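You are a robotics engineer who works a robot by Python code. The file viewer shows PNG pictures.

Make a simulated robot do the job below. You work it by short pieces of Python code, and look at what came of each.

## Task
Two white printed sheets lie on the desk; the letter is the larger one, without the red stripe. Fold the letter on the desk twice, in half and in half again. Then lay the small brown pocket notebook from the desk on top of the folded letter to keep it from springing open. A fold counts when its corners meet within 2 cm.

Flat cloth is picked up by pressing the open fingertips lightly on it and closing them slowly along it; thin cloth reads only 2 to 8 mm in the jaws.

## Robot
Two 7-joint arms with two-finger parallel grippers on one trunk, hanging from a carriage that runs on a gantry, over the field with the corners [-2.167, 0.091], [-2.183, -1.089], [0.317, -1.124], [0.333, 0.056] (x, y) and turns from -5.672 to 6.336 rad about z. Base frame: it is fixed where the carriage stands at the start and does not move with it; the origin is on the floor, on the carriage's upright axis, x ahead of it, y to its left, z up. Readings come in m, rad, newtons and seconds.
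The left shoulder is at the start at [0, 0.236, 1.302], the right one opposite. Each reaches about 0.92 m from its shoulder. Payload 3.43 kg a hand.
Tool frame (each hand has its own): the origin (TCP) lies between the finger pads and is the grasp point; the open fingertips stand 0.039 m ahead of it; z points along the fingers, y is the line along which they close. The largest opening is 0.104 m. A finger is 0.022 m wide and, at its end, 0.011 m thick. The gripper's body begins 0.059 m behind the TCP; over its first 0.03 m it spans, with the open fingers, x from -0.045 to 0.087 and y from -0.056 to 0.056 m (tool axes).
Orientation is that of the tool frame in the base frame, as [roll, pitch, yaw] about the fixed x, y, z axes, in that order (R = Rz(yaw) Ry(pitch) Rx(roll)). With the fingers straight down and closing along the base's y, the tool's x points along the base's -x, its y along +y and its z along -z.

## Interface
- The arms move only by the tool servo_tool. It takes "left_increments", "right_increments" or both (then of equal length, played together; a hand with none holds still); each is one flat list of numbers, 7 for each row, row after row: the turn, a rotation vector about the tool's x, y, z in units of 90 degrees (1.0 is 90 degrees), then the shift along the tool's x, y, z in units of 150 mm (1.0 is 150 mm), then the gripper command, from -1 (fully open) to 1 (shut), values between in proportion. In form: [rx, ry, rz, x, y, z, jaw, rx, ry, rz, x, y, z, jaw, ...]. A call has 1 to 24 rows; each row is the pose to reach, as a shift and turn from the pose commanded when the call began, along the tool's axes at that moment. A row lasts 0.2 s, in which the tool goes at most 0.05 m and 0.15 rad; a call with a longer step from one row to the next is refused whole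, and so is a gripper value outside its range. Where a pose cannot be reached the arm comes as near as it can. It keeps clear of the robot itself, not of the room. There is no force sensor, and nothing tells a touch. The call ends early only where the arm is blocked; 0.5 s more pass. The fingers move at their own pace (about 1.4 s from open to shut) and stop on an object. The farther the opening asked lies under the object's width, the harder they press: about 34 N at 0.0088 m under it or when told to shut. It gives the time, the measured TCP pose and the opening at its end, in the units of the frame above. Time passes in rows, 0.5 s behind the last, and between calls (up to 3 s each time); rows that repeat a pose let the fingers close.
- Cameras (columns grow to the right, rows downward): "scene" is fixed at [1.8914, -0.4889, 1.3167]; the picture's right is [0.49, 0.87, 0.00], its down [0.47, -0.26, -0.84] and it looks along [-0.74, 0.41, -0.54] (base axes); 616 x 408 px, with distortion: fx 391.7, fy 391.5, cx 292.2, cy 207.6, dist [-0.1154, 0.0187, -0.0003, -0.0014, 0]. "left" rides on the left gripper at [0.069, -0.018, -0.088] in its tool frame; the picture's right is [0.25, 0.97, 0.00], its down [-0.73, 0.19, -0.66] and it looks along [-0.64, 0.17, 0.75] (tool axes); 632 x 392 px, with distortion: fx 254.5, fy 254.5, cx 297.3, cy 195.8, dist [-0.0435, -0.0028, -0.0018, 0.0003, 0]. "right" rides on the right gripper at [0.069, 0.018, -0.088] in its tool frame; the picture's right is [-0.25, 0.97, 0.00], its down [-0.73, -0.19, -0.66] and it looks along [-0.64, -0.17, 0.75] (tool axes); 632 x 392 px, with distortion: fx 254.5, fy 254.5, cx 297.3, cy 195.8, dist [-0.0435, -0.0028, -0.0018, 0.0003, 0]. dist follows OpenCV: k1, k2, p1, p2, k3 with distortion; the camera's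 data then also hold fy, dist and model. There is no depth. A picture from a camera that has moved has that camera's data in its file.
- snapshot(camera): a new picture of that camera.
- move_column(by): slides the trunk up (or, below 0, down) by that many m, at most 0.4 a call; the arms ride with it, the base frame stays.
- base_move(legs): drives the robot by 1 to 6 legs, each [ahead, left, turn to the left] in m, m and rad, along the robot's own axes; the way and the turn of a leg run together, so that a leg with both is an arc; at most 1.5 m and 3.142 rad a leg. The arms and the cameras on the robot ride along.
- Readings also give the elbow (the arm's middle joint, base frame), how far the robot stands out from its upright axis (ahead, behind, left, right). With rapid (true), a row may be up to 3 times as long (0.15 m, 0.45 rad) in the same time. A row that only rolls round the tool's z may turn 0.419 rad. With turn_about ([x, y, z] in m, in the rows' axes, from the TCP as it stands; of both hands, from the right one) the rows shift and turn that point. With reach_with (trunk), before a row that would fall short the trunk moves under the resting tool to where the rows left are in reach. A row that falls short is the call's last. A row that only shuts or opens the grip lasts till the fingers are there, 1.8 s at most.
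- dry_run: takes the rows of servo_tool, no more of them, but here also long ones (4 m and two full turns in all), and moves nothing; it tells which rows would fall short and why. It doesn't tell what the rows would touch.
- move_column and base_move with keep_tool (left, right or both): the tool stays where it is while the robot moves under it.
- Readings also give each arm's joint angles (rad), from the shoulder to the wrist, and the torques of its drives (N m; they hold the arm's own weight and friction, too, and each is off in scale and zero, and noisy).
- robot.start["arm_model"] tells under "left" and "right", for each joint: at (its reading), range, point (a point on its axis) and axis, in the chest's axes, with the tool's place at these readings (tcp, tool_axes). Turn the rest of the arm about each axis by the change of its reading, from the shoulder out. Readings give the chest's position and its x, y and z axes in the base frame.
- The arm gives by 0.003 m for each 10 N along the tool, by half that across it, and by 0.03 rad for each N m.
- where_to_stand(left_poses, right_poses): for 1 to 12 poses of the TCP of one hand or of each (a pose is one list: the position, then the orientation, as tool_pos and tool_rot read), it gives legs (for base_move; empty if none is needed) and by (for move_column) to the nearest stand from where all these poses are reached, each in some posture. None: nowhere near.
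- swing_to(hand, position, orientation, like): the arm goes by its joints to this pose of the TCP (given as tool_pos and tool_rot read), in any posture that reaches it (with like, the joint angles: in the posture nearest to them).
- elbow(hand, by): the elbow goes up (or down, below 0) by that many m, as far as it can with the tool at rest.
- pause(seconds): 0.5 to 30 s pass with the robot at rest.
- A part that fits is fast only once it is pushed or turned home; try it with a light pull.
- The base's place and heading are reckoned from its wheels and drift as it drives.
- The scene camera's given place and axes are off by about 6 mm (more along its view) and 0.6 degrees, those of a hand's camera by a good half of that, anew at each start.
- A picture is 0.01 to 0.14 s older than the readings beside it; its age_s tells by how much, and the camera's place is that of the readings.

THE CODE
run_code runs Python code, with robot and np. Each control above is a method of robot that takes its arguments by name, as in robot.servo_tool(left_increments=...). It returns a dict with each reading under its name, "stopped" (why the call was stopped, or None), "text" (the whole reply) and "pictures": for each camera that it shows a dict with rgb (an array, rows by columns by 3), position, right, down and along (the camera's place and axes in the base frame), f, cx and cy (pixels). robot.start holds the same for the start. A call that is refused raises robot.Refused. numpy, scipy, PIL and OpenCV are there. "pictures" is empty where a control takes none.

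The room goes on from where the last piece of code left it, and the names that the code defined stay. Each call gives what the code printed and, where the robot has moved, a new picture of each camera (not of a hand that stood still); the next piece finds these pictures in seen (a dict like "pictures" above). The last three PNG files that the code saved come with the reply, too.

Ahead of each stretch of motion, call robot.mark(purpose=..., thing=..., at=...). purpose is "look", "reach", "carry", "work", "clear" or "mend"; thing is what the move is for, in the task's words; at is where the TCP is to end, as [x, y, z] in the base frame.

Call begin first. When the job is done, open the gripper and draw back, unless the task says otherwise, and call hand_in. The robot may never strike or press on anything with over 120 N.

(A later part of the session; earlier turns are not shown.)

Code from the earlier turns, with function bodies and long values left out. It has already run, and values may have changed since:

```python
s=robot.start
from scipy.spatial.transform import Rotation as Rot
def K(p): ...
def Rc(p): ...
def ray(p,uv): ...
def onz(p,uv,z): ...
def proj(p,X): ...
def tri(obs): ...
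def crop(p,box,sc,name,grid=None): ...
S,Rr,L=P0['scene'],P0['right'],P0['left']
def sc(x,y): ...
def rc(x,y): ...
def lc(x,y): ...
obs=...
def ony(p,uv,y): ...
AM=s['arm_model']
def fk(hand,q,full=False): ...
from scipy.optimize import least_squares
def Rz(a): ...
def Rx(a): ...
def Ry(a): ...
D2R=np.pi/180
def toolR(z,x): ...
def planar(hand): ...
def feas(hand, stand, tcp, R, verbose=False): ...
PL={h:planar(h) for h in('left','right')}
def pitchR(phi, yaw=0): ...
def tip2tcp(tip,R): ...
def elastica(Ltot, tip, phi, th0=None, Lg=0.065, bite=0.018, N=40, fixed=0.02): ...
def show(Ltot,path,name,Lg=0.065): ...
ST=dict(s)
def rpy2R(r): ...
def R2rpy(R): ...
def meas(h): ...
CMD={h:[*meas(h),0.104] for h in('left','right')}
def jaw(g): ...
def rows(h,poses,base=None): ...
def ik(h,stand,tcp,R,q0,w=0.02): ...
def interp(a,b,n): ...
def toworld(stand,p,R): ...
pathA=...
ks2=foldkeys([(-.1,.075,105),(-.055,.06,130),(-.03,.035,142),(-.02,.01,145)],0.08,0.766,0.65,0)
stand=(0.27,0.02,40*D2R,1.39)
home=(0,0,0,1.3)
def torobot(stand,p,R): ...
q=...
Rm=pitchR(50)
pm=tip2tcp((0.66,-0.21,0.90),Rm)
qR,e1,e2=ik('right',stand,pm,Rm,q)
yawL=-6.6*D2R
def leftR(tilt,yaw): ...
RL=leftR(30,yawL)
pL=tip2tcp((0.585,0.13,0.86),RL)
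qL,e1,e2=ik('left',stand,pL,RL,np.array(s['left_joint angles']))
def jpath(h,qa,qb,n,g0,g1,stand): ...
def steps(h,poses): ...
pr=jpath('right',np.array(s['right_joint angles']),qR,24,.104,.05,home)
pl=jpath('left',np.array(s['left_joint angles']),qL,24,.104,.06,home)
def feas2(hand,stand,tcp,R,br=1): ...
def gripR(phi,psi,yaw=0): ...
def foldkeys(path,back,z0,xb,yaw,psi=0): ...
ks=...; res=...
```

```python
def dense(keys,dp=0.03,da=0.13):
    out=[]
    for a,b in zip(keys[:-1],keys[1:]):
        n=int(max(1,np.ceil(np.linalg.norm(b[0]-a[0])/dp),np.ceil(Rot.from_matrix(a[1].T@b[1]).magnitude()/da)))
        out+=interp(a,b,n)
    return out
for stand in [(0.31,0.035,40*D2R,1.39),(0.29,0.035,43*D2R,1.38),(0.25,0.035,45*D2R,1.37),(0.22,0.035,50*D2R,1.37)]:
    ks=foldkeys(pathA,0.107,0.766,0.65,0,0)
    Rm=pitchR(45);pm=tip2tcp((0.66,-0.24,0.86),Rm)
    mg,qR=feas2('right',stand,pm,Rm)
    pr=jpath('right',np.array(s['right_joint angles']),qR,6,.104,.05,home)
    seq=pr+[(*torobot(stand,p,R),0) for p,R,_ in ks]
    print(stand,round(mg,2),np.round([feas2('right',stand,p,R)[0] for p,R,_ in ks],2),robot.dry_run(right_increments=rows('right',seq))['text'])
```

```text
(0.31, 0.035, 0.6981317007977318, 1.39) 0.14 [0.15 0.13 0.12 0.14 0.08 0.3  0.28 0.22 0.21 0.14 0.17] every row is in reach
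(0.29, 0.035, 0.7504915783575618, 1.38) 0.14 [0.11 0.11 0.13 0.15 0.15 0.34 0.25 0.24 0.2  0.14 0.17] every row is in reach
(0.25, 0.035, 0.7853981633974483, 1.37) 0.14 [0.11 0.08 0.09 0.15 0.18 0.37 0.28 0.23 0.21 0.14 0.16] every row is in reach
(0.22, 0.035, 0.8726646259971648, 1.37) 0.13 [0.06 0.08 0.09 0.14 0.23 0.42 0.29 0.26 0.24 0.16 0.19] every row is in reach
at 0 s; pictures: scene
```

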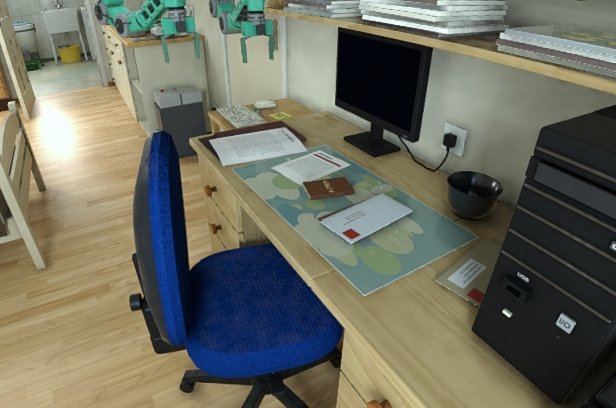

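```python
stand=(0.27,0.035,44*D2R,1.375)
def leftR(tilt,yaw): return Rz(yaw)@toolR([np.sin(tilt*D2R),0,-np.cos(tilt*D2R)],[1,0,0])
RL=leftR(45,yawL)
for tip in [(0.64,0.135,0.766),(0.565,0.055,0.766),(0.5,0.03,0.82)]: print(feas2('left',stand,tip2tcp(tip,RL),RL))
pL=tip2tcp((0.625,0.12,0.85),RL);mg,qL=feas2('left',stand,pL,RL);print(mg,qL)
Rm=pitchR(45);pm=tip2tcp((0.66,-0.24,0.86),Rm);mg,qR=feas2('right',stand,pm,Rm);print(mg,qR)
pr=jpath('right',np.array(s['right_joint angles']),qR,24,.104,.04,home)
pl=jpath('left',np.array(s['left_joint angles']),qL,24,.104,.05,home)
print(steps('right',pr),steps('left',pl))
for a,b in list(zip(pr,pl))[::3]: print(a[0],b[0],np.linalg.norm(a[0]-b[0]))
def upd(r):
    global ST,LAST
    ST={**ST,**{k:v for k,v in r.items() if k!='pictures'}};LAST=r
    if r.get('stopped'): print('STOPPED',r['stopped'])
    return r
def sync():
    for h in CMD: CMD[h][0],CMD[h][1]=meas(h)
def run(left=None,right=None,**kw):
    n=max(len(left or []),len(right or []));P={}
    for h,ps in(('left',left),('right',right)):
        if ps: P[h]=list(ps)+[ps[-1]]*(n-len(ps))
    for i in range(0,n,24):
        r=upd(robot.servo_tool(**{h+'_increments':rows(h,ps[i:i+24]) for h,ps in P.items()},**kw))
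        for h,ps in P.items(): CMD[h]=list(ps[i:i+24][-1])
        if r.get('stopped'): print(r['text']);return r
    return r
def tipof(p,R): return p+0.039*R[:,2]
def status():
    for h in CMD:
        p,R=meas(h);print(h,'tip',tipof(p,R),'err mm',np.round((p-CMD[h][0])*1e3,1),'rot',np.round(Rot.from_matrix(R@CMD[h][1].T).as_rotvec(),3),'gap',ST[h+'_finger_gap'],'q',ST[h+'_joint angles'],'elb',ST[h+'_elbow'])
    print(ST['robot x, y, heading'],ST['chest position'],ST['time_s'])
dr=robot.dry_run(left_increments=rows('left',pl),right_increments=rows('right',pr))['text'];print(dr)
if dr.startswith('every row') and max(steps('right',pr)[1],steps('left',pl)[1])<0.15:
    robot.mark(purpose='reach',thing='letter',at=pL.tolist())
    r=run(pl,pr);status();print(r['text'])
```

```text
(np.float64(-0.07631991915167857), array([-0.905 , -0.2557,  0.2616,  1.364 ,  2.9387,  0.6788, -0.1359]))
(np.float64(0.34572961508518185), array([-1.1988, -0.7612,  1.0458,  0.9253,  2.5166,  0.5772,  0.5061]))
(np.float64(0.46520910877822397), array([-1.388 , -0.665 ,  0.4102,  1.7047,  2.3971,  0.928 ,  0.4916]))
0.04496341681733318 [-0.9538 -0.2357  0.0483  1.7974  2.8174  0.965  -0.1602]
0.13314940990868562 [ 1.6673 -0.8603  1.5249  0.6656  2.6177  2.5418 -1.8801]
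(np.float64(0.0356), 0.1464) (np.float64(0.0256), 0.2155)
[ 0.3943 -0.115   1.0418] [0.4373 0.184  1.0113] 0.303624404127861
[ 0.3998 -0.1858  1.0139] [0.4379 0.1608 0.979 ] 0.35044625794807227
[ 0.3858 -0.2752  0.9783] [0.439  0.1244 0.9387] 0.40499631296888006
[ 0.3442 -0.3642  0.9394] [0.4361 0.0733 0.8964] 0.44918183572767323
[ 0.2792 -0.4345  0.9015] [0.4225 0.0108 0.8582] 0.46983230811510235
[ 0.2057 -0.4763  0.8678] [ 0.3944 -0.0537  0.8292] 0.4644352036061761
[ 0.1397 -0.492   0.8407] [ 0.3559 -0.109   0.8118] 0.44074452671555203
[ 0.0914 -0.4919  0.8211] [ 0.3172 -0.148   0.8042] 0.41179238567374093
left hand would fall short: row 18, 19, 20, 21, 22, 23, 24 (row 18: joint 7 at its end (1 is at the shoulder); short by 0.012 m and 3.019 rad; another posture of the arm reaches the last pose; with reach_with the robot looks for a place from which the rows are in reach)
at 0 s; pictures: scene
```

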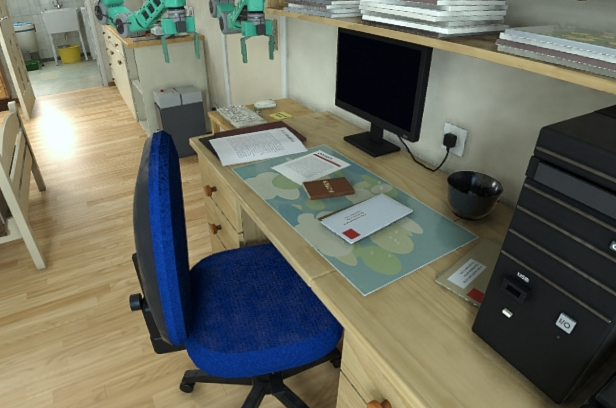

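```python
for tilt in (30,35,40):
  for yw in (-7,-12):
    RL=leftR(tilt,yw*D2R);print(tilt,yw,[np.round(feas2('left',stand,tip2tcp(tip,RL),RL)[0],2) for tip in [(0.625,0.12,0.85),(0.635,0.12,0.766)]])
RL=leftR(33,-9*D2R);pL=tip2tcp((0.63,0.115,0.85),RL);mg,qL=feas2('left',stand,pL,RL);print(mg,qL)
def jpath(h,qa,qb,n,g0,g1,stand):
    ts=np.linspace(0,1,121);F=[fk(h,qa+(qb-qa)*u) for u in ts]
    c=np.concatenate([[0],np.cumsum([max(np.linalg.norm(b[0]-a[0])/0.045,Rot.from_matrix(a[1].T@b[1]).magnitude()/0.14) for a,b in zip(F[:-1],F[1:])])]);out=[]
    w=np.ones(n);w[0]=w[-1]=.45;w[1]=w[-2]=.8
    for t in np.cumsum(w)/w.sum():
        u=np.interp(t*c[-1],c,ts);p,R=fk(h,qa+(qb-qa)*u);out.append((Rz(stand[2])@p+[stand[0],stand[1],stand[3]],Rz(stand[2])@R,g0+(g1-g0)*u))
    return out
pr=jpath('right',np.array(s['right_joint angles']),qR,26,.104,.04,home)
pl=jpath('left',np.array(s['left_joint angles']),qL,26,.104,.05,home)
print(steps('right',pr),steps('left',pl),[round(Rot.from_matrix(CMD['left'][1].T@p[1]).magnitude(),2) for p in pl])
print(robot.dry_run(left_increments=rows('left',pl[:17]),right_increments=rows('right',pr[:17]))['text'])
```

```text
30 -7 [np.float64(0.14), np.float64(0.06)]
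30 -12 [np.float64(0.08), np.float64(-0.01)]
35 -7 [np.float64(0.11), np.float64(0.02)]
35 -12 [np.float64(0.03), np.float64(-0.07)]
40 -7 [np.float64(0.07), np.float64(-0.01)]
40 -12 [np.float64(-0.03), np.float64(-0.13)]
0.09904405863082077 [-0.9419 -0.168   0.1963  1.6617  2.7633  1.3134 -0.3494]
(np.float64(0.0342), 0.1164) (np.float64(0.0231), 0.1662) [0.07, 0.21, 0.37, 0.54, 0.71, 0.87, 1.04, 1.2, 1.37, 1.54, 1.7, 1.87, 2.03, 2.2, 2.37, 2.53, 2.7, 2.86, 3.02, 3.1, 2.93, 2.77, 2.61, 2.45, 2.33, 2.26]
every row is in reach
at 0 s; pictures: scene
```

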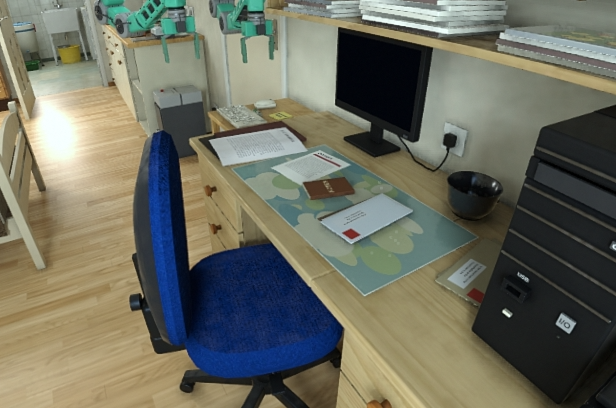

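```python
RL=leftR(35,-3*D2R);pL=tip2tcp((0.63,0.115,0.85),RL);mg,qL=feas2('left',stand,pL,RL);print(mg,qL)
pr=jpath('right',np.array(s['right_joint angles']),qR,30,.104,.04,home)
pl=jpath('left',np.array(s['left_joint angles']),qL,30,.104,.05,home)
print(steps('right',pr),steps('left',pl))
assert max(steps('right',pr)[1],steps('left',pl)[1])<0.149
robot.mark(purpose='reach',thing='letter',at=pL.tolist())
r=run(pl[:16],pr[:16])
if not r['stopped']: r=run(pl[16:],pr[16:])
status();print(r['text'])
```

```text
0.18157126725870087 [-0.9814 -0.1004  0.0252  1.7652  2.6808  1.2805 -0.1759]
(np.float64(0.0295), 0.1) (np.float64(0.0201), 0.1391)
left tip [ 0.314  -0.1929  0.7751] err mm [-0.6 -0.3  0. ] rot [-0.    -0.004 -0.003] gap 0.0495 q [-0.984, -0.628, 1.101, 1.045, 2.733, 1.068, -0.082] elb [0.0048, 0.2249, 1.0385]
right tip [ 0.0887 -0.4669  0.7845] err mm [-1.2  2.1 -0.6] rot [-0.002 -0.005 -0.003] gap 0.0405 q [1.67, -0.874, 1.538, 0.667, 2.616, 2.546, -1.883] elb [-0.003, -0.2389, 1.0905]
[0.005, -0.0004, -0.008] [0.0003, 0.0001, 1.2984] 7.8
time_s: 7.8
left_tool_pos: [0.2987, -0.1765, 0.807]
left_tool_rot: [-3.138, -0.614, -0.825]
left_finger_gap: 0.0495
left_joint angles: [-0.984, -0.628, 1.101, 1.045, 2.733, 1.068, -0.082]
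left_joint torques: [0.35, 8.23, 11.31, 13.9, -0.1, -0.81, -0.08]
left_elbow: [0.0048, 0.2249, 1.0385]
right_tool_pos: [0.0693, -0.4866, 0.812]
right_tool_rot: [-2.354, -0.005, -0.771]
right_finger_gap: 0.0405
right_joint angles: [1.67, -0.874, 1.538, 0.667, 2.616, 2.546, -1.883]
right_joint torques: [0.58, 5.23, 12.09, 8.08, 0.61, 1.11, 0.2]
right_elbow: [-0.003, -0.2389, 1.0905]
left joints allow a turn about the tool's z of: [2.967, -3.142]
right joints allow a turn about the tool's z of: [5.061, -1.047]
trunk travel left (down, up): [-0.315, 0.325]
robot x, y, heading: [0.005, -0.0004, -0.008]
stands out: [0.342, 0.136, 0.405, 0.657]
chest position: [0.0003, 0.0001, 1.2984]
chest axes: [[1.0, 0.0, 0.0], [0.0, 1.0, 0.0], [0.0, 0.0, 1.0]]
at 8 s; pictures: scene, right, left
```

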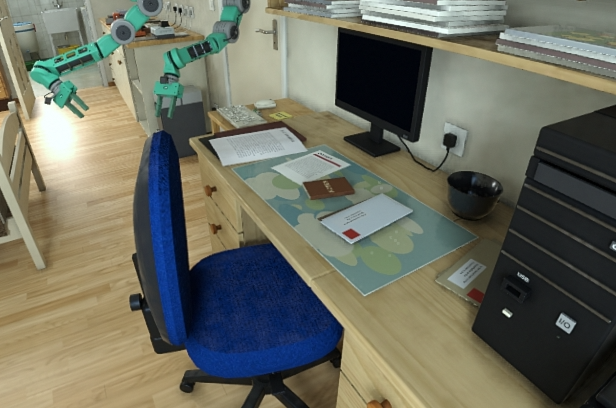

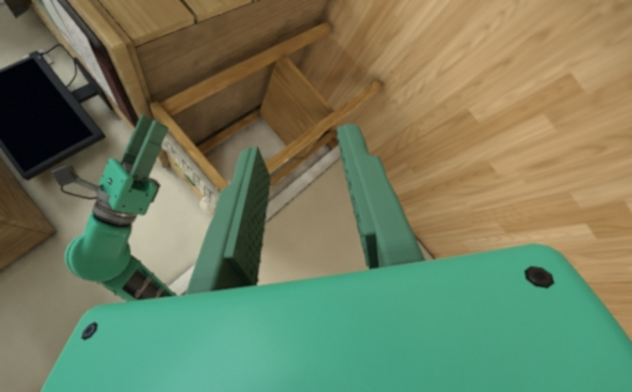

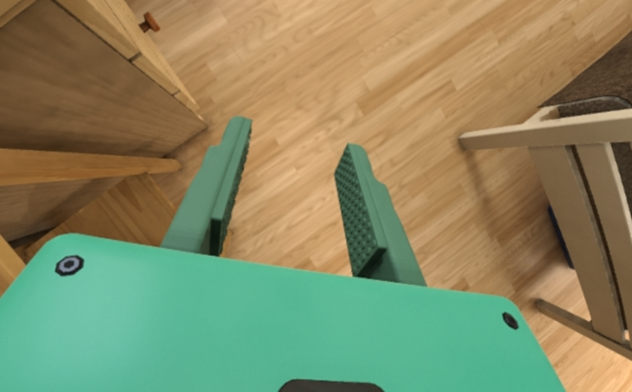

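```python
P1=seen
crop(P1['scene'],(10,0,270,150),5,'a.png',20)
crop(P1['right'],(0,40,240,320),4,'b.png',20)
for h in('left','right'):
    p,R=meas(h);print(h,proj(P1['scene'],[p,tipof(p,R),p-0.2145*R[:,2],P1[h]['position']]))
p,R=meas('left');print(proj(P1['right'],[p,tipof(p,R),p-0.2145*R[:,2],P1['left']['position']]))
```

```text
left [[167.6533 110.5384]
 [165.8042 119.7813]
 [177.9759  60.5635]
 [166.2239  83.9868]]
right [[ 83.6755 107.8634]
 [ 90.3761 114.3957]
 [ 46.8471  71.727 ]
 [ 55.0538 100.7198]]
[[143.7931 135.0488]
 [153.757  112.6522]
 [ 93.835  253.5761]
 [ 69.3323 168.2288]]
at 8 s; pictures: a.png, b.png
```

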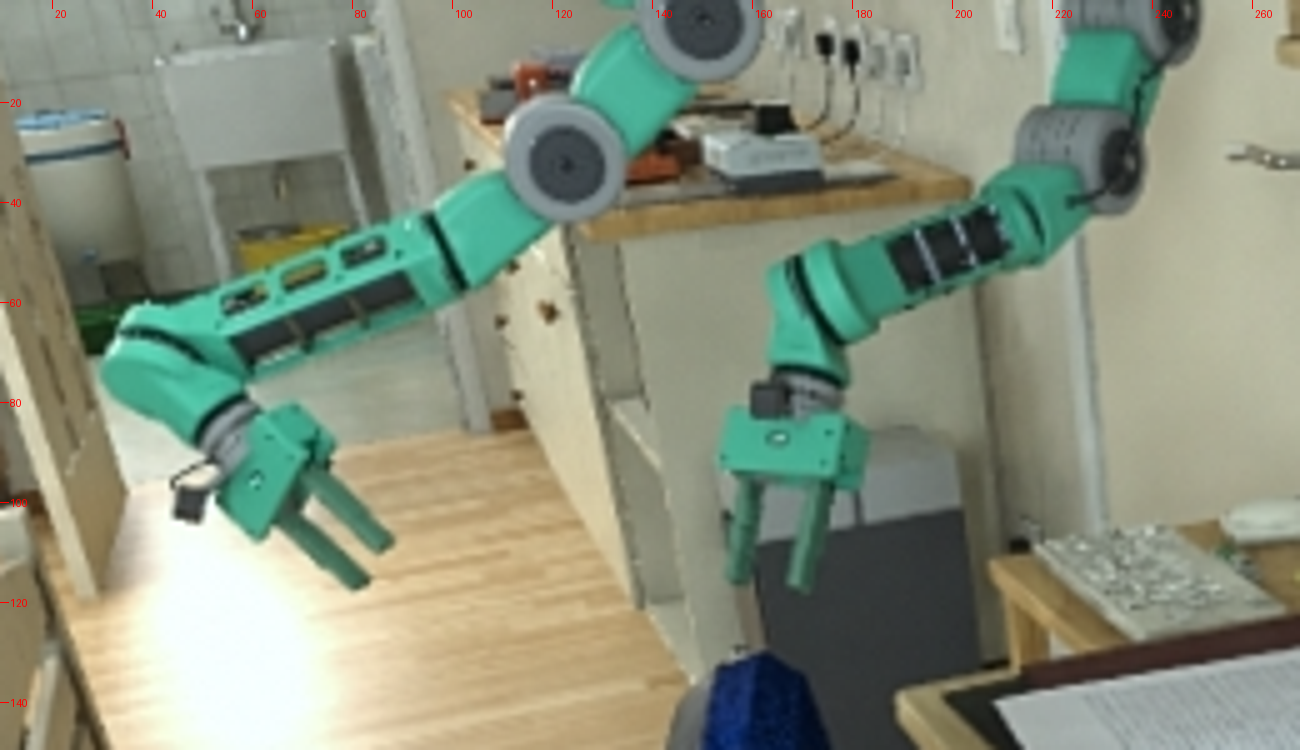

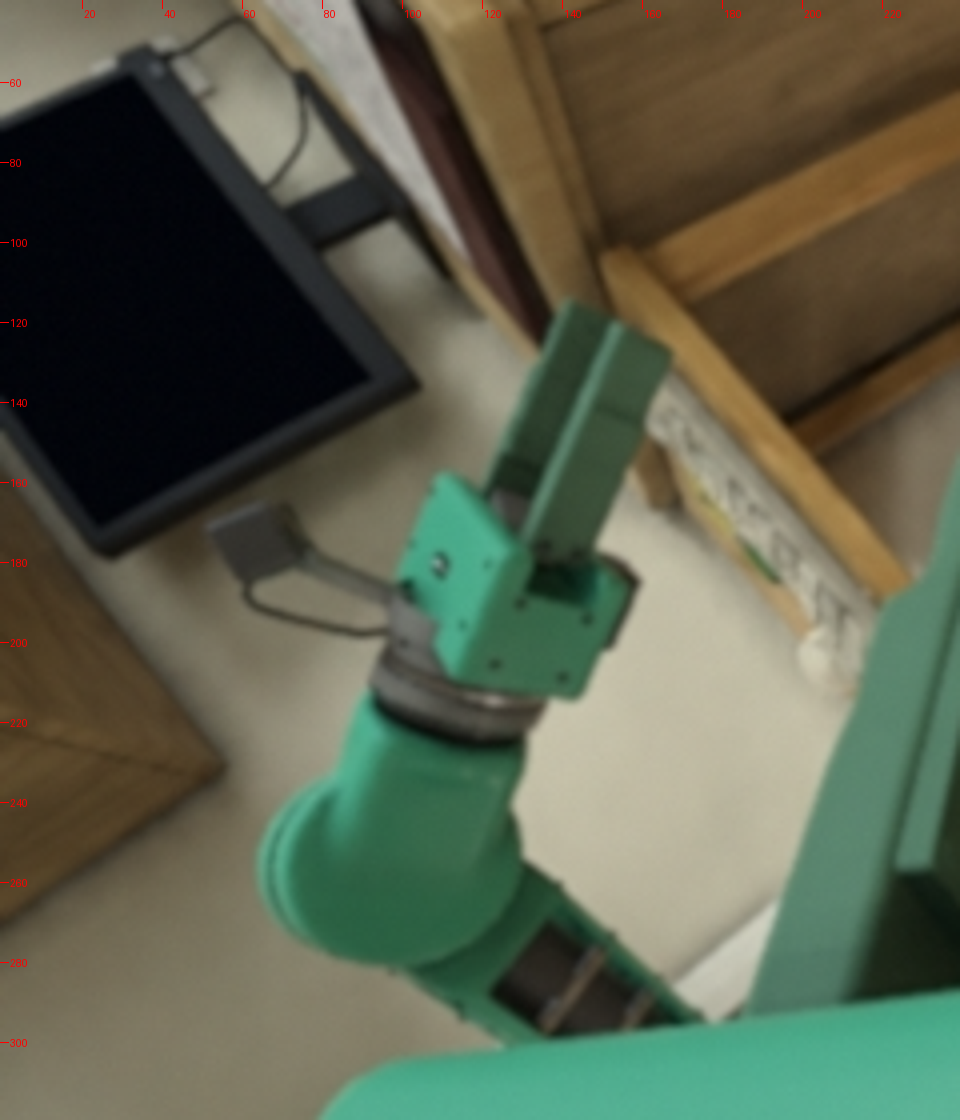

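```python
print('shelf corner',tri([(S,(265,12.5)),(P1['right'],(55,231))]), ony(P1['right'],(55,231),0.47), 'mon',tri([(S,(334,104)),(P1['right'],(104,135.5))]), ony(P1['right'],(26,179),0.37))
robot.mark(purpose='reach',thing='letter',at=pL.tolist())
r=upd(robot.move_column(by=0.076));print(r['chest position'],r['stopped'])
x,y,h=ST['robot x, y, heading']
# one arc from the present place to the stand
dth=44*D2R;dw=np.array([0.27,0.035])
M=np.array([[np.sin(dth),-(1-np.cos(dth))],[1-np.cos(dth),np.sin(dth)]])/dth
leg=np.linalg.solve(M,dw);print(leg)
for t in np.linspace(0.2,1,5):
    a=dth*t;print(np.array([[np.sin(a),-(1-np.cos(a))],[1-np.cos(a),np.sin(a)]])/dth@leg)
```

```text
shelf corner (array([0.4159, 0.2324, 1.1311]), [0.0346, 0.0346]) [0.5218 0.47   1.1635] mon (array([0.6814, 0.3779, 0.8456]), [0.0042, 0.0042]) [0.6769 0.37   1.1108]
[0.0006, 0.0001, 1.3745] None
[ 0.27   -0.0704]
[ 0.0549 -0.0099]
[ 0.1106 -0.0113]
[ 0.1659 -0.0041]
[0.2195 0.0114]
[0.27  0.035]
at 10 s; pictures: scene, right, left
```

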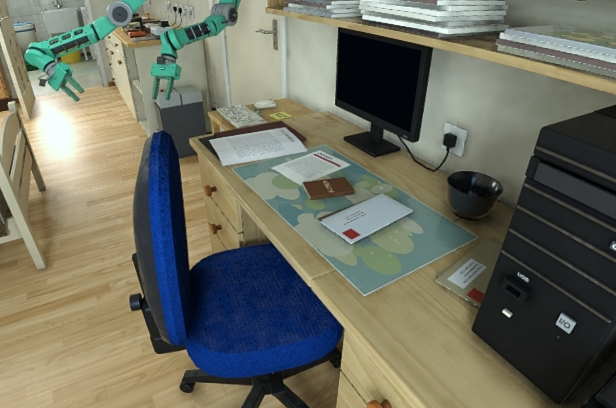

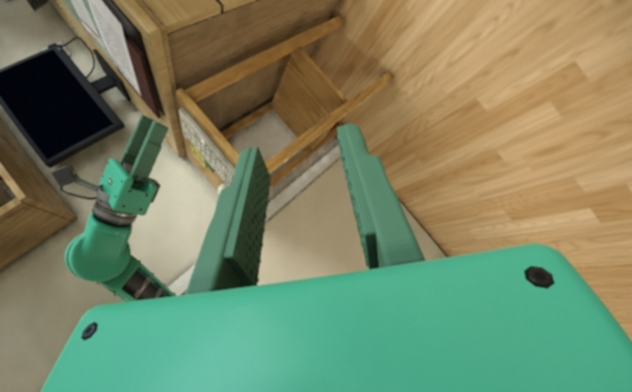

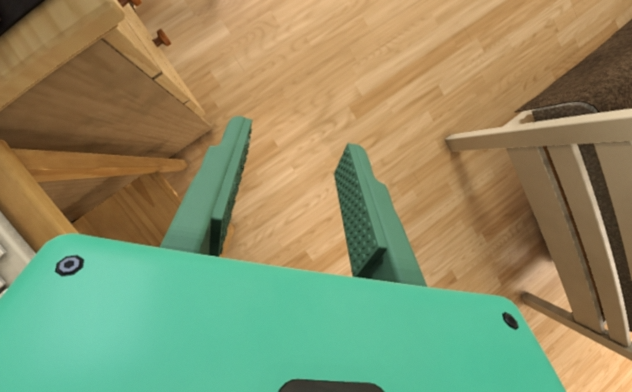

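```python
r=upd(robot.base_move(legs=[[0.27,-0.0704,dth]]));sync();status();print(r['text'])
```

```text
left tip [0.6272 0.1169 0.852 ] err mm [0. 0. 0.] rot [0. 0. 0.] gap 0.0495 q [-0.984, -0.637, 1.121, 1.028, 2.735, 1.061, -0.079] elb [0.1156, 0.2032, 1.119]
right tip [ 0.6584 -0.2383  0.8606] err mm [0. 0. 0.] rot [0. 0. 0.] gap 0.0405 q [1.67, -0.866, 1.518, 0.684, 2.609, 2.557, -1.888] elb [0.4355, -0.1369, 1.1646]
[0.2693, 0.0357, 0.77] [0.2683, 0.0355, 1.3742] 12.2
time_s: 12.2
left_tool_pos: [0.6048, 0.1179, 0.8839]
left_tool_rot: [-3.138, -0.613, -0.051]
left_finger_gap: 0.0495
left_joint angles: [-0.984, -0.637, 1.121, 1.028, 2.735, 1.061, -0.079]
left_joint torques: [0.17, 8.22, 11.55, 13.47, -0.23, -0.86, -0.14]
left_elbow: [0.1156, 0.2032, 1.119]
right_tool_pos: [0.6584, -0.2659, 0.8882]
right_tool_rot: [-2.356, -0.002, 0.001]
right_finger_gap: 0.0405
right_joint angles: [1.67, -0.866, 1.518, 0.684, 2.609, 2.557, -1.888]
right_joint torques: [0.97, 5.46, 11.28, 8.56, 0.67, 1.1, 0.16]
right_elbow: [0.4355, -0.1369, 1.1646]
trunk travel left (down, up): [-0.388, 0.252]
robot x, y, heading: [0.2693, 0.0357, 0.77]
stands out: [0.342, 0.137, 0.406, 0.657]
chest position: [0.2683, 0.0355, 1.3742]
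chest axes: [[0.7167, 0.6973, 0.0001], [-0.6973, 0.7167, -0.0001], [-0.0001, 0.0, 1.0]]
at 12 s; pictures: scene, right, left
```

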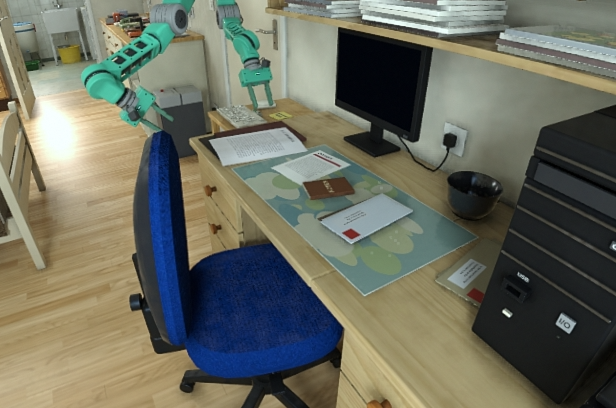

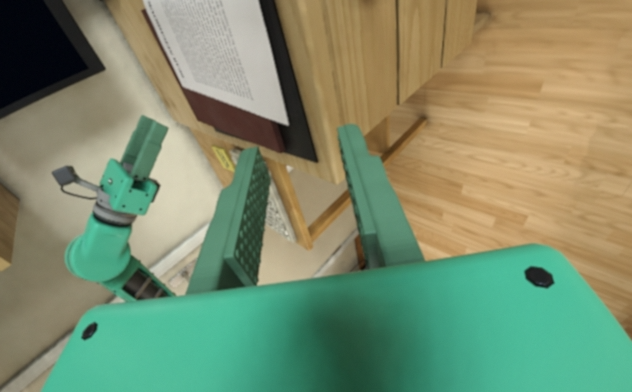

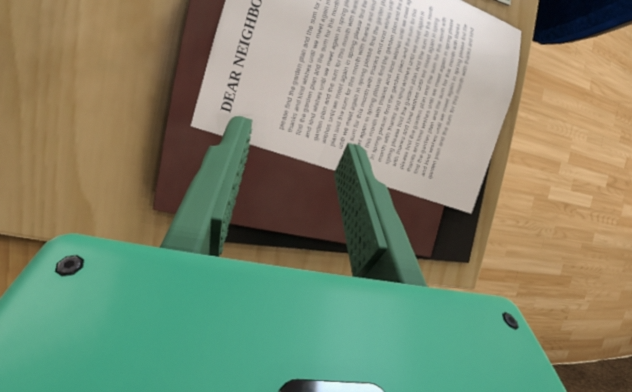

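```python
P2=seen
crop(P2['right'],(120,0,380,200),5,'a.png',10)
crop(P2['left'],(130,0,350,260),5,'b.png',10)
crop(P2['left'],(380,0,560,300),4,'c.png',10)
```

```text
at 12 s; pictures: a.png, b.png, c.png
```

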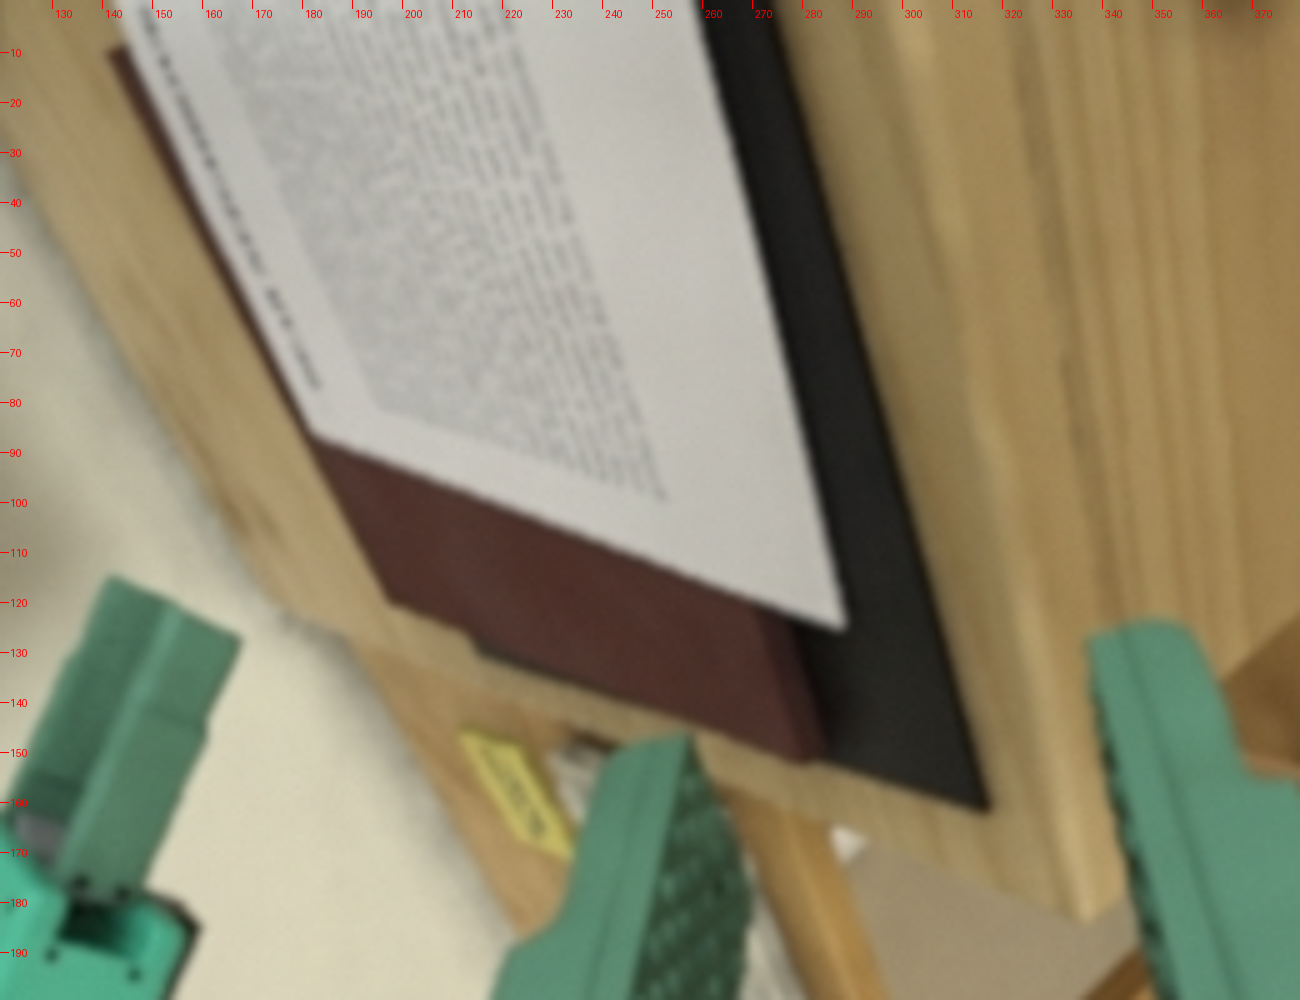

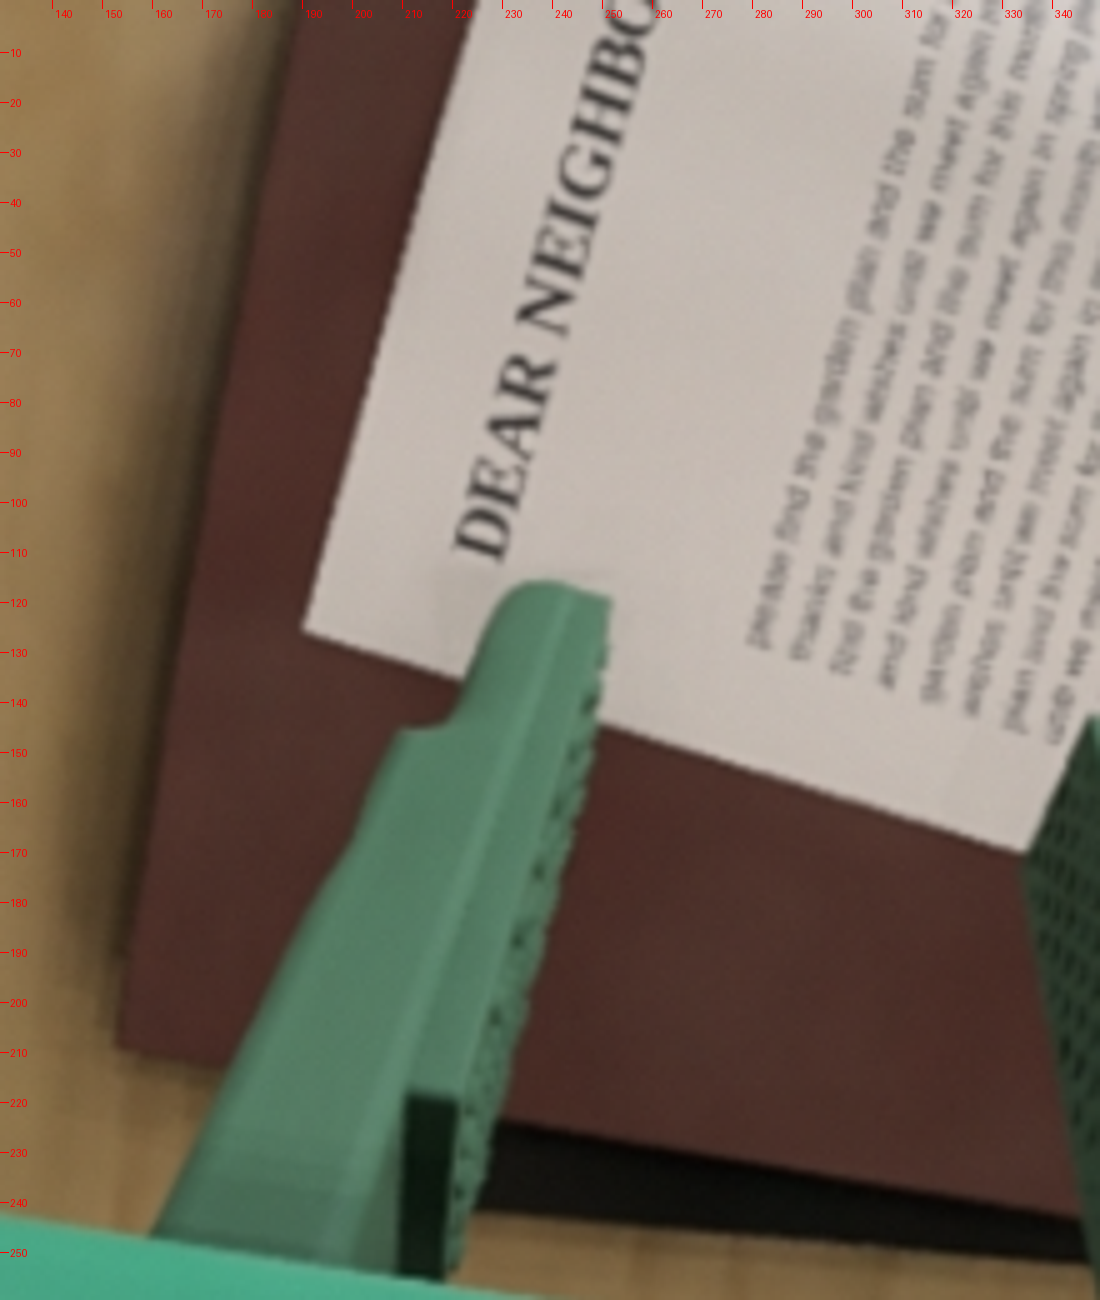

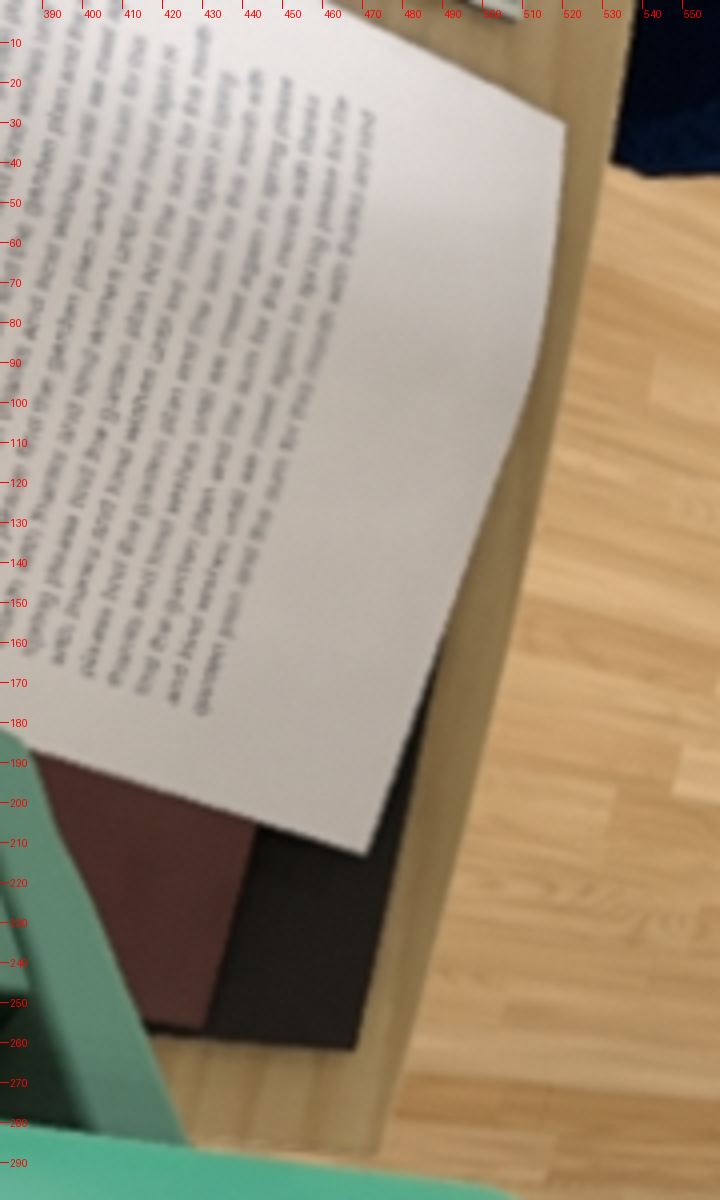

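```python
def C_(box,sc_): return lambda x,y:(x/sc_+box[0]-.5,y/sc_+box[1]-.5)
r2=C_((120,0),5);l2=C_((130,0),5);l3=C_((380,0),4)
# views: name -> (picture, camera, base-moved flag)
V={'s0':(S,'scene',0),'r0':(Rr,'right',0),'l0':(L,'left',0),'r2':(P2['right'],'right',1),'l2':(P2['left'],'left',1)}
O=[]
nm={id(S):'s0',id(Rr):'r0',id(L):'l0'}
for k,o in obs.items():
    if k in('sm_fl','desk'): continue
    for p,uv in o: O.append((k,nm[id(p)],uv))
O+=[('A','r2',r2(847,631)),('B','r2',r2(311,433)),('blk_nl','r2',r2(992,813)),('mar_nl','r2',r2(800,765)),('mar_fl','r2',r2(389,602)),('mar_fr','r2',r2(106,52)),
    ('B','l2',l2(301,630)),('mar_fl','l2',l2(116,1048)),('A','l2',l3(367,856)),('D','l2',l3(566,124)),('blk_nl','l2',l3(356,1051)),('mar_nl','l2',l3(203,1029))]
crop(P2['right'],(220,105,400,290),6,'a.png',10);crop(P2['left'],(200,100,400,290),6,'b.png',10)
for h in('left','right'):
    p,R=meas(h);g=ST[h+'_finger_gap']
    print(h,proj(P2[h],[p+R@[x,y,.039] for x in(.011,-.011) for y in(-g/2,g/2)]))
for k in 'AB': print(k,tri([(V[v][0],uv) for kk,v,uv in O if kk==k and v[1]=='2']))
```

```text
left [[255.8517 113.1926]
 [346.1289 135.2226]
 [249.9992 149.3756]
 [332.48   167.515 ]]
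right [[257.5843 133.6003]
 [330.8527 115.5537]
 [270.4846 165.9187]
 [337.4835 151.0582]]
A (array([ 0.5942, -0.0954,  0.7594]), [0.0029, 0.0029])
B (array([0.6333, 0.1981, 0.7644]), [0.0021, 0.0021])
at 12 s; pictures: a.png, b.png
```

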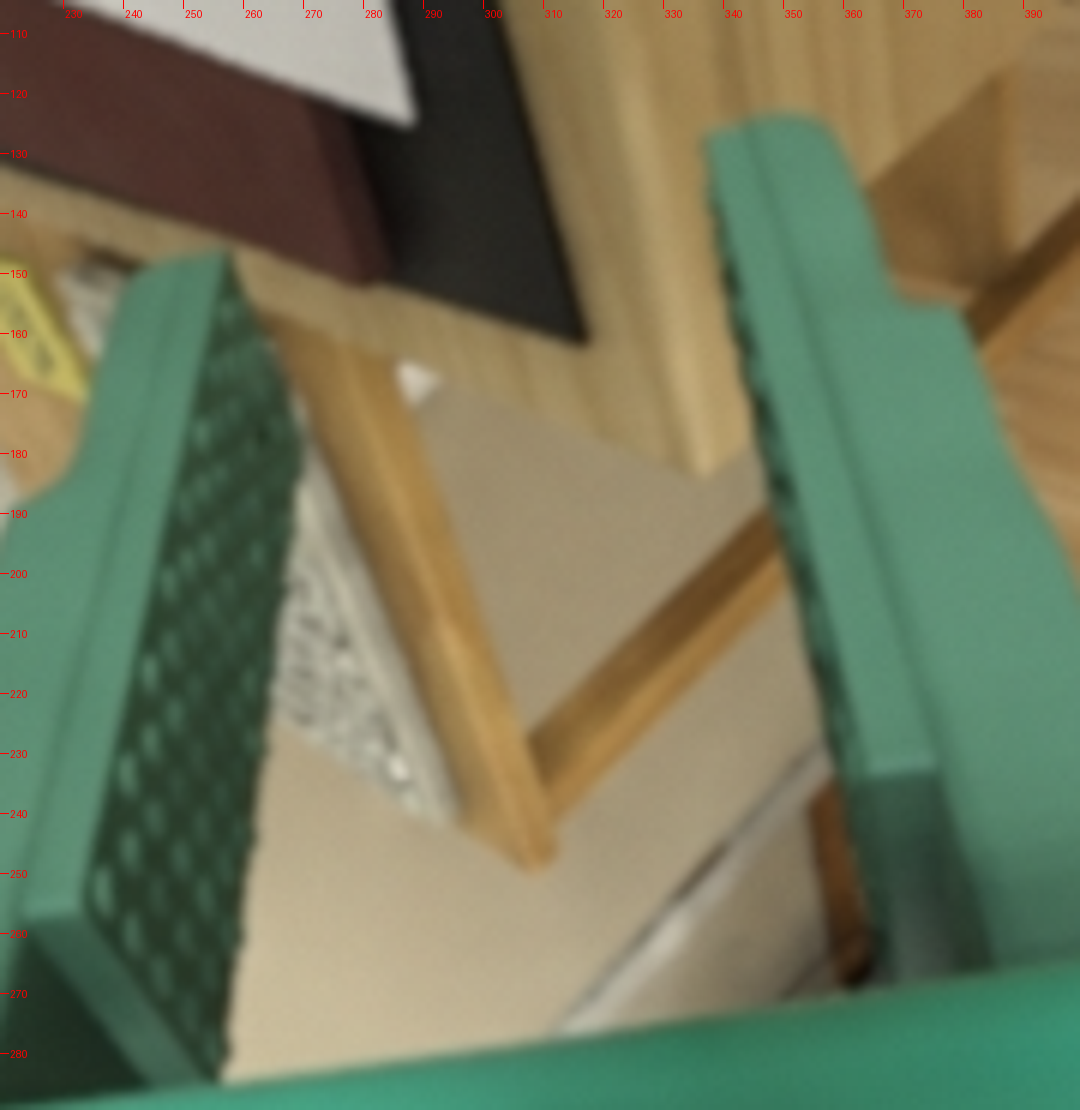

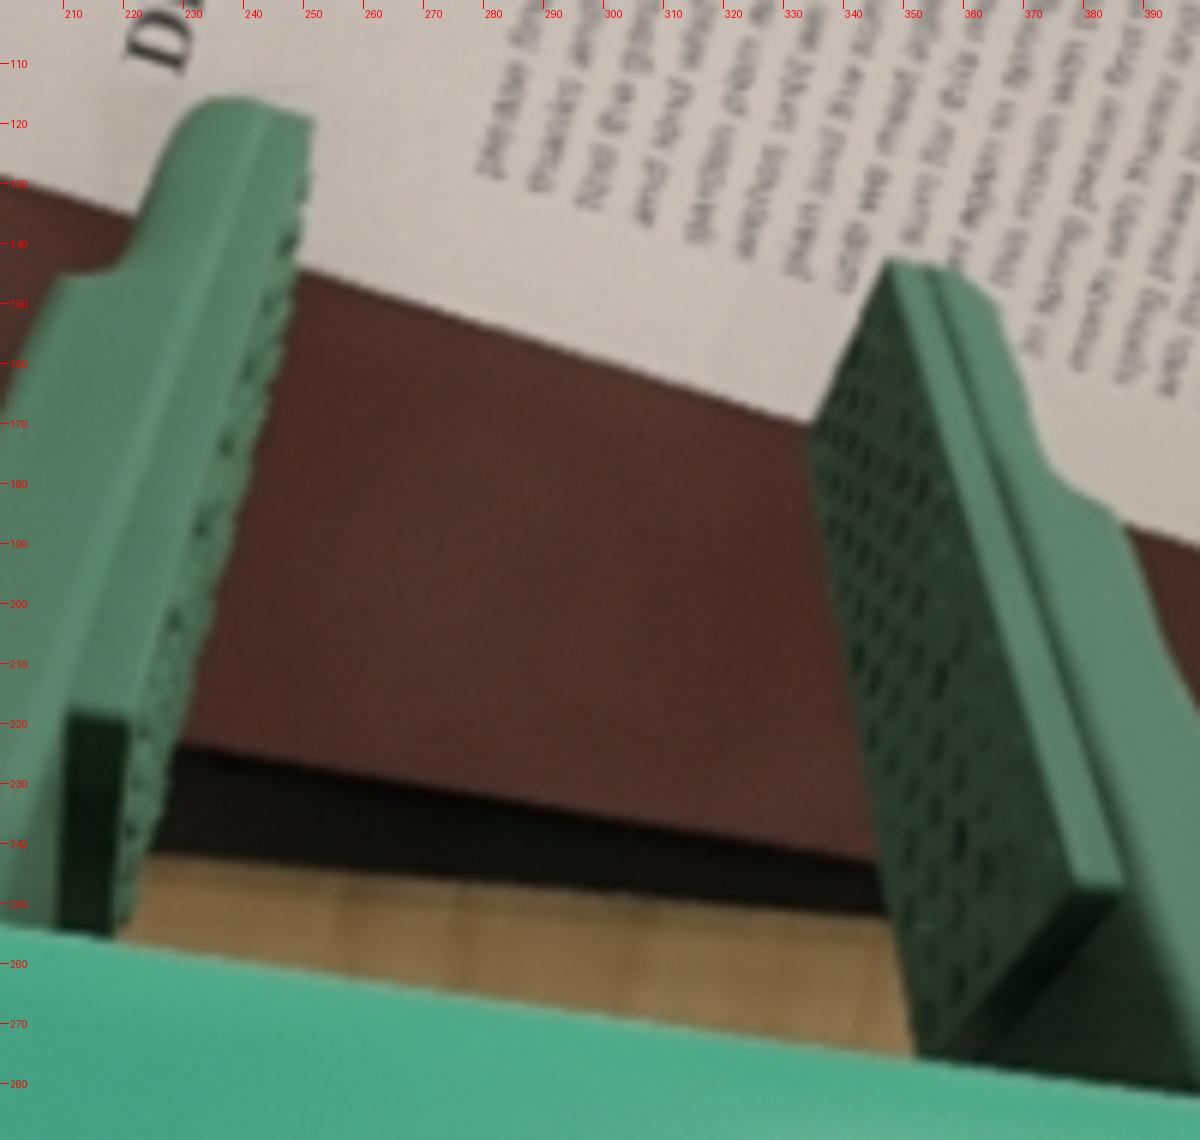

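```python
# tool poses per view
TP={'r0':(np.array(s['right_tool_pos']),rpy2R(s['right_tool_rot'])),'l0':(np.array(s['left_tool_pos']),rpy2R(s['left_tool_rot'])),'r2':meas('right'),'l2':meas('left')}
FO=[('l2',.0495,1,-1,(251.7,119)),('l2',.0495,1,1,(347,142)),('l2',.0495,-1,1,(333.3,173)),
('r2',.0405,1,-1,(257.7,146)),('r2',.0405,1,1,(336.7,126.5)),('r2',.0405,-1,-1,(270,177)),
('r0',.104,1,1,(395.5,102.9)),('r0',.104,-1,1,(395.1,137.5)),('r0',.104,1,-1,(208.2,148.8)),('r0',.104,-1,-1,(224.2,176.2)),
('l0',.104,1,-1,(203.2,100.2)),('l0',.104,-1,-1,(201,134.5)),('l0',.104,1,1,(389.2,145.8)),('l0',.104,-1,1,(371.8,172.2))]
for v,g,sx,sy,uv in FO:
    p,R=TP[v];print(v,sx,sy,np.round(np.array(uv)-proj(V[v][0],p+R@[sx*.011,sy*g/2,.039])[0],1))
def corr(p,c):
    R=Rc(p);R2=R@Rot.from_rotvec(c[3:6]).as_matrix();q=dict(p);q['position']=np.array(p['position'])+R@c[:3];q['right'],q['down'],q['along']=R2.T;return q
XO=[]  # cross observations: (view, tool pose, gap, sx, sy, uv, sigma)
def BA(verbose=True):
    names=sorted({k for k,_,_ in O});n=len(names)
    x0=np.zeros(18+3+3+3*n)
    for i,k in enumerate(names): x0[24+3*i:27+3*i]=tri([(V[v][0],uv) for kk,v,uv in O if kk==k])[0]
    ci={'scene':0,'left':6,'right':12}
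    def f(x):
        cam={v:corr(p,x[ci[c]:ci[c]+6]) for v,(p,c,b) in V.items()};res=[]
        X={k:x[24+3*i:27+3*i] for i,k in enumerate(names)}
        for k,v,uv in O:
            P=X[k]
            if V[v][1]!='scene' and not V[v][2]: P=Rz(x[20])@(P-[.6,0,0])+[.6+x[18],x[19],0]
            res+=list((proj(cam[v],P)[0]-uv)/(1.5 if k.startswith('mar') else .7))
        fp=lambda pR,g,sx,sy:pR[0]+pR[1]@[sx*(.011+x[21]),sy*(g/2+x[22]),.039+x[23]*(1-g/.104)]
        for v,g,sx,sy,uv in FO: res+=list((proj(cam[v],fp(TP[v],g,sx,sy))[0]-uv)/1.2)
        for v,pR,g,sx,sy,uv,sg in XO: res+=list((proj(cam[v],fp(pR,g,sx,sy))[0]-uv)/sg)
        res+=list(x[:6]/[.005,.005,.008,.008,.008,.008])+list(x[6:18]/np.tile([.003,.003,.004,.005,.005,.005],2))+list(x[18:24]/[.005,.005,.008,.001,.001,.01])
        res+=[(np.linalg.norm(X['A']-X['B'])-.297)/.002]
        return np.array(res)
    r=least_squares(f,x0,loss='soft_l1');x=r.x
    global CC,XB
    CC={c:x[i:i+6] for c,i in ci.items()};XB={k:x[24+3*i:27+3*i] for i,k in enumerate(names)}
    if verbose:
        print(CC,'base',x[18:21],'finger',x[21:24],'rms',np.sqrt(np.mean(r.fun**2)))
        for k in names: print(k,XB[k])
    return r
XO=[('r2',TP['l2'],.0495,1,1,r2(170,603),1.5),('r2',TP['l2'],.0495,1,-1,r2(110,576),1.5)]
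p,R=TP['l2'];print(proj(P2['right'],[p+R@[x,y,.039] for x in(.011,-.011) for y in(-.025,.025,.036)]))
r=BA()
```

```text
l2 1 -1 [-4.2  5.8]
l2 1 1 [0.9 6.8]
l2 -1 1 [0.8 5.5]
r2 1 -1 [ 0.1 12.4]
r2 1 1 [ 5.8 10.9]
r2 -1 -1 [-0.5 11.1]
r0 1 1 [3.7 3. ]
r0 -1 1 [ 2.4 -0.4]
r0 1 -1 [3.7 2.6]
r0 -1 -1 [2.8 0.1]
l0 1 -1 [ 2.4 -5. ]
l0 -1 -1 [ 0.9 -8. ]
l0 1 1 [ 1.7 -4.9]
l0 -1 1 [ 1. -8.]
[[142.4406 108.5762]
 [152.361  113.2822]
 [154.7824 114.4311]
 [155.6697 114.9638]
 [166.329  120.0309]
 [168.9189 121.2622]]
{'scene': array([ 0.0006,  0.0007,  0.0109, -0.0033,  0.0032,  0.0075]), 'left': array([-0.0004,  0.003 , -0.0025, -0.0038,  0.0038, -0.0009]), 'right': array([-0.0016, -0.0002, -0.0014, -0.0005, -0.0003,  0.0018])} base [ 0.0014 -0.0011  0.0024] finger [-0.0008  0.0004 -0.0194] rms 0.6010239338523249
A [ 0.5933 -0.0961  0.7617]
B [0.6321 0.1989 0.7645]
C [0.8381 0.1712 0.7528]
D [ 0.8008 -0.1225  0.7526]
blk_fl [0.5294 0.1799 0.7514]
blk_nl [ 0.5358 -0.1186  0.7503]
mar_fl [0.5552 0.2222 0.7619]
mar_fr [0.7633 0.2116 0.7622]
mar_nl [ 0.5416 -0.0564  0.7626]
mat_fl [0.8172 0.2517 0.7524]
mat_nl [ 0.8274 -0.1054  0.7501]
sm_nl [0.8862 0.0033 0.7509]
at 12 s; pictures: none, as the robot has not moved
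```

```python
def intool(v,uv,xp=.0102):
    p,R=TP[v];o,d=ray(corr(V[v][0],CC[V[v][1]]),uv);o=R.T@(o-p);d=R.T@d;return o+d*(xp-o[0])/d[0]
for v,g,sx,sy,uv in FO: print(v,g,sx,sy,intool(v,uv,sx*.0102))
print('rear corners')
a6=C_((220,105),6);b6=C_((200,100),6)
for v,uv in [('l2',b6(131,718)),('l2',b6(66,714)),('l2',b6(1072,888)),('l2',b6(1122,888)),('r2',a6(85,912)),('r2',a6(22,917)),('r2',a6(862,774)),('r2',a6(938,769)),('r0',rc(906,540)),('r0',rc(950,528)),('l0',lc(447,606)),('l0',lc(411,598))]: print(v,intool(v,uv))
print('outer profile r2',[intool('r2',a6(*q)) for q in [(790,112),(830,135),(868,200),(893,297),(958,310),(1010,470),(1075,590)]])
crop(P2['scene'],(225,50,295,120),10,'a.png',10);crop(S,(225,5,295,75),10,'b.png',10)
for h,g in(('left',.0495),):
    p,R=meas(h)
    for z in(.039,.027): print(z,proj(corr(P2['scene'],CC['scene']),[p+R@[0,y,z] for y in(-g/2-.005,g/2+.005)]))
p,R=TP['l0'];print(proj(corr(S,CC['scene']),[p+R@[0,y,.039] for y in(-.057,.057)]))
```

```text
l2 0.0495 1 -1 [ 0.0102 -0.0255  0.0268]
l2 0.0495 1 1 [0.0102 0.0242 0.0268]
l2 0.0495 -1 1 [-0.0102  0.0241  0.0265]
r2 0.0405 1 -1 [ 0.0102 -0.021   0.0281]
r2 0.0405 1 1 [0.0102 0.0206 0.0287]
r2 0.0405 -1 -1 [-0.0102 -0.0211  0.0276]
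r0 0.104 1 1 [0.0102 0.0525 0.038 ]
r0 0.104 -1 1 [-0.0102  0.0522  0.0385]
r0 0.104 1 -1 [ 0.0102 -0.0521  0.0383]
r0 0.104 -1 -1 [-0.0102 -0.0517  0.0382]
l0 0.104 1 -1 [ 0.0102 -0.052   0.0406]
l0 0.104 -1 -1 [-0.0102 -0.0526  0.0403]
l0 0.104 1 1 [0.0102 0.0555 0.0416]
l0 0.104 -1 1 [-0.0102  0.0539  0.0415]
rear corners
l2 [ 0.0102 -0.0254 -0.0402]
l2 [ 0.0102 -0.0284 -0.0407]
l2 [ 0.0102  0.0241 -0.0409]
l2 [ 0.0102  0.0272 -0.0403]
r2 [ 0.0102 -0.0204 -0.0409]
r2 [ 0.0102 -0.0242 -0.0406]
r2 [ 0.0102  0.0204 -0.0403]
r2 [ 0.0102  0.0239 -0.0407]
r0 [ 0.0102  0.0527 -0.0299]
r0 [ 0.0102  0.0554 -0.0296]
l0 [ 0.0102 -0.0527 -0.0282]
l0 [ 0.0102 -0.0555 -0.0281]
outer profile r2 [array([0.0102, 0.0278, 0.0286]), array([0.0102, 0.0301, 0.0233]), array([0.0102, 0.0309, 0.0123]), array([ 0.0102,  0.03  , -0.0008]), array([ 0.0102,  0.0336, -0.0038]), array([ 0.0102,  0.0326, -0.0203]), array([ 0.0102,  0.0333, -0.0307])]
0.039 [[272.1045 106.6935]
 [257.1271 109.2133]]
0.027 [[271.2397 103.5915]
 [256.2553 106.0618]]
[[245.2527  62.0692]
 [271.4424  58.7442]]
at 12 s; pictures: a.png, b.png
```

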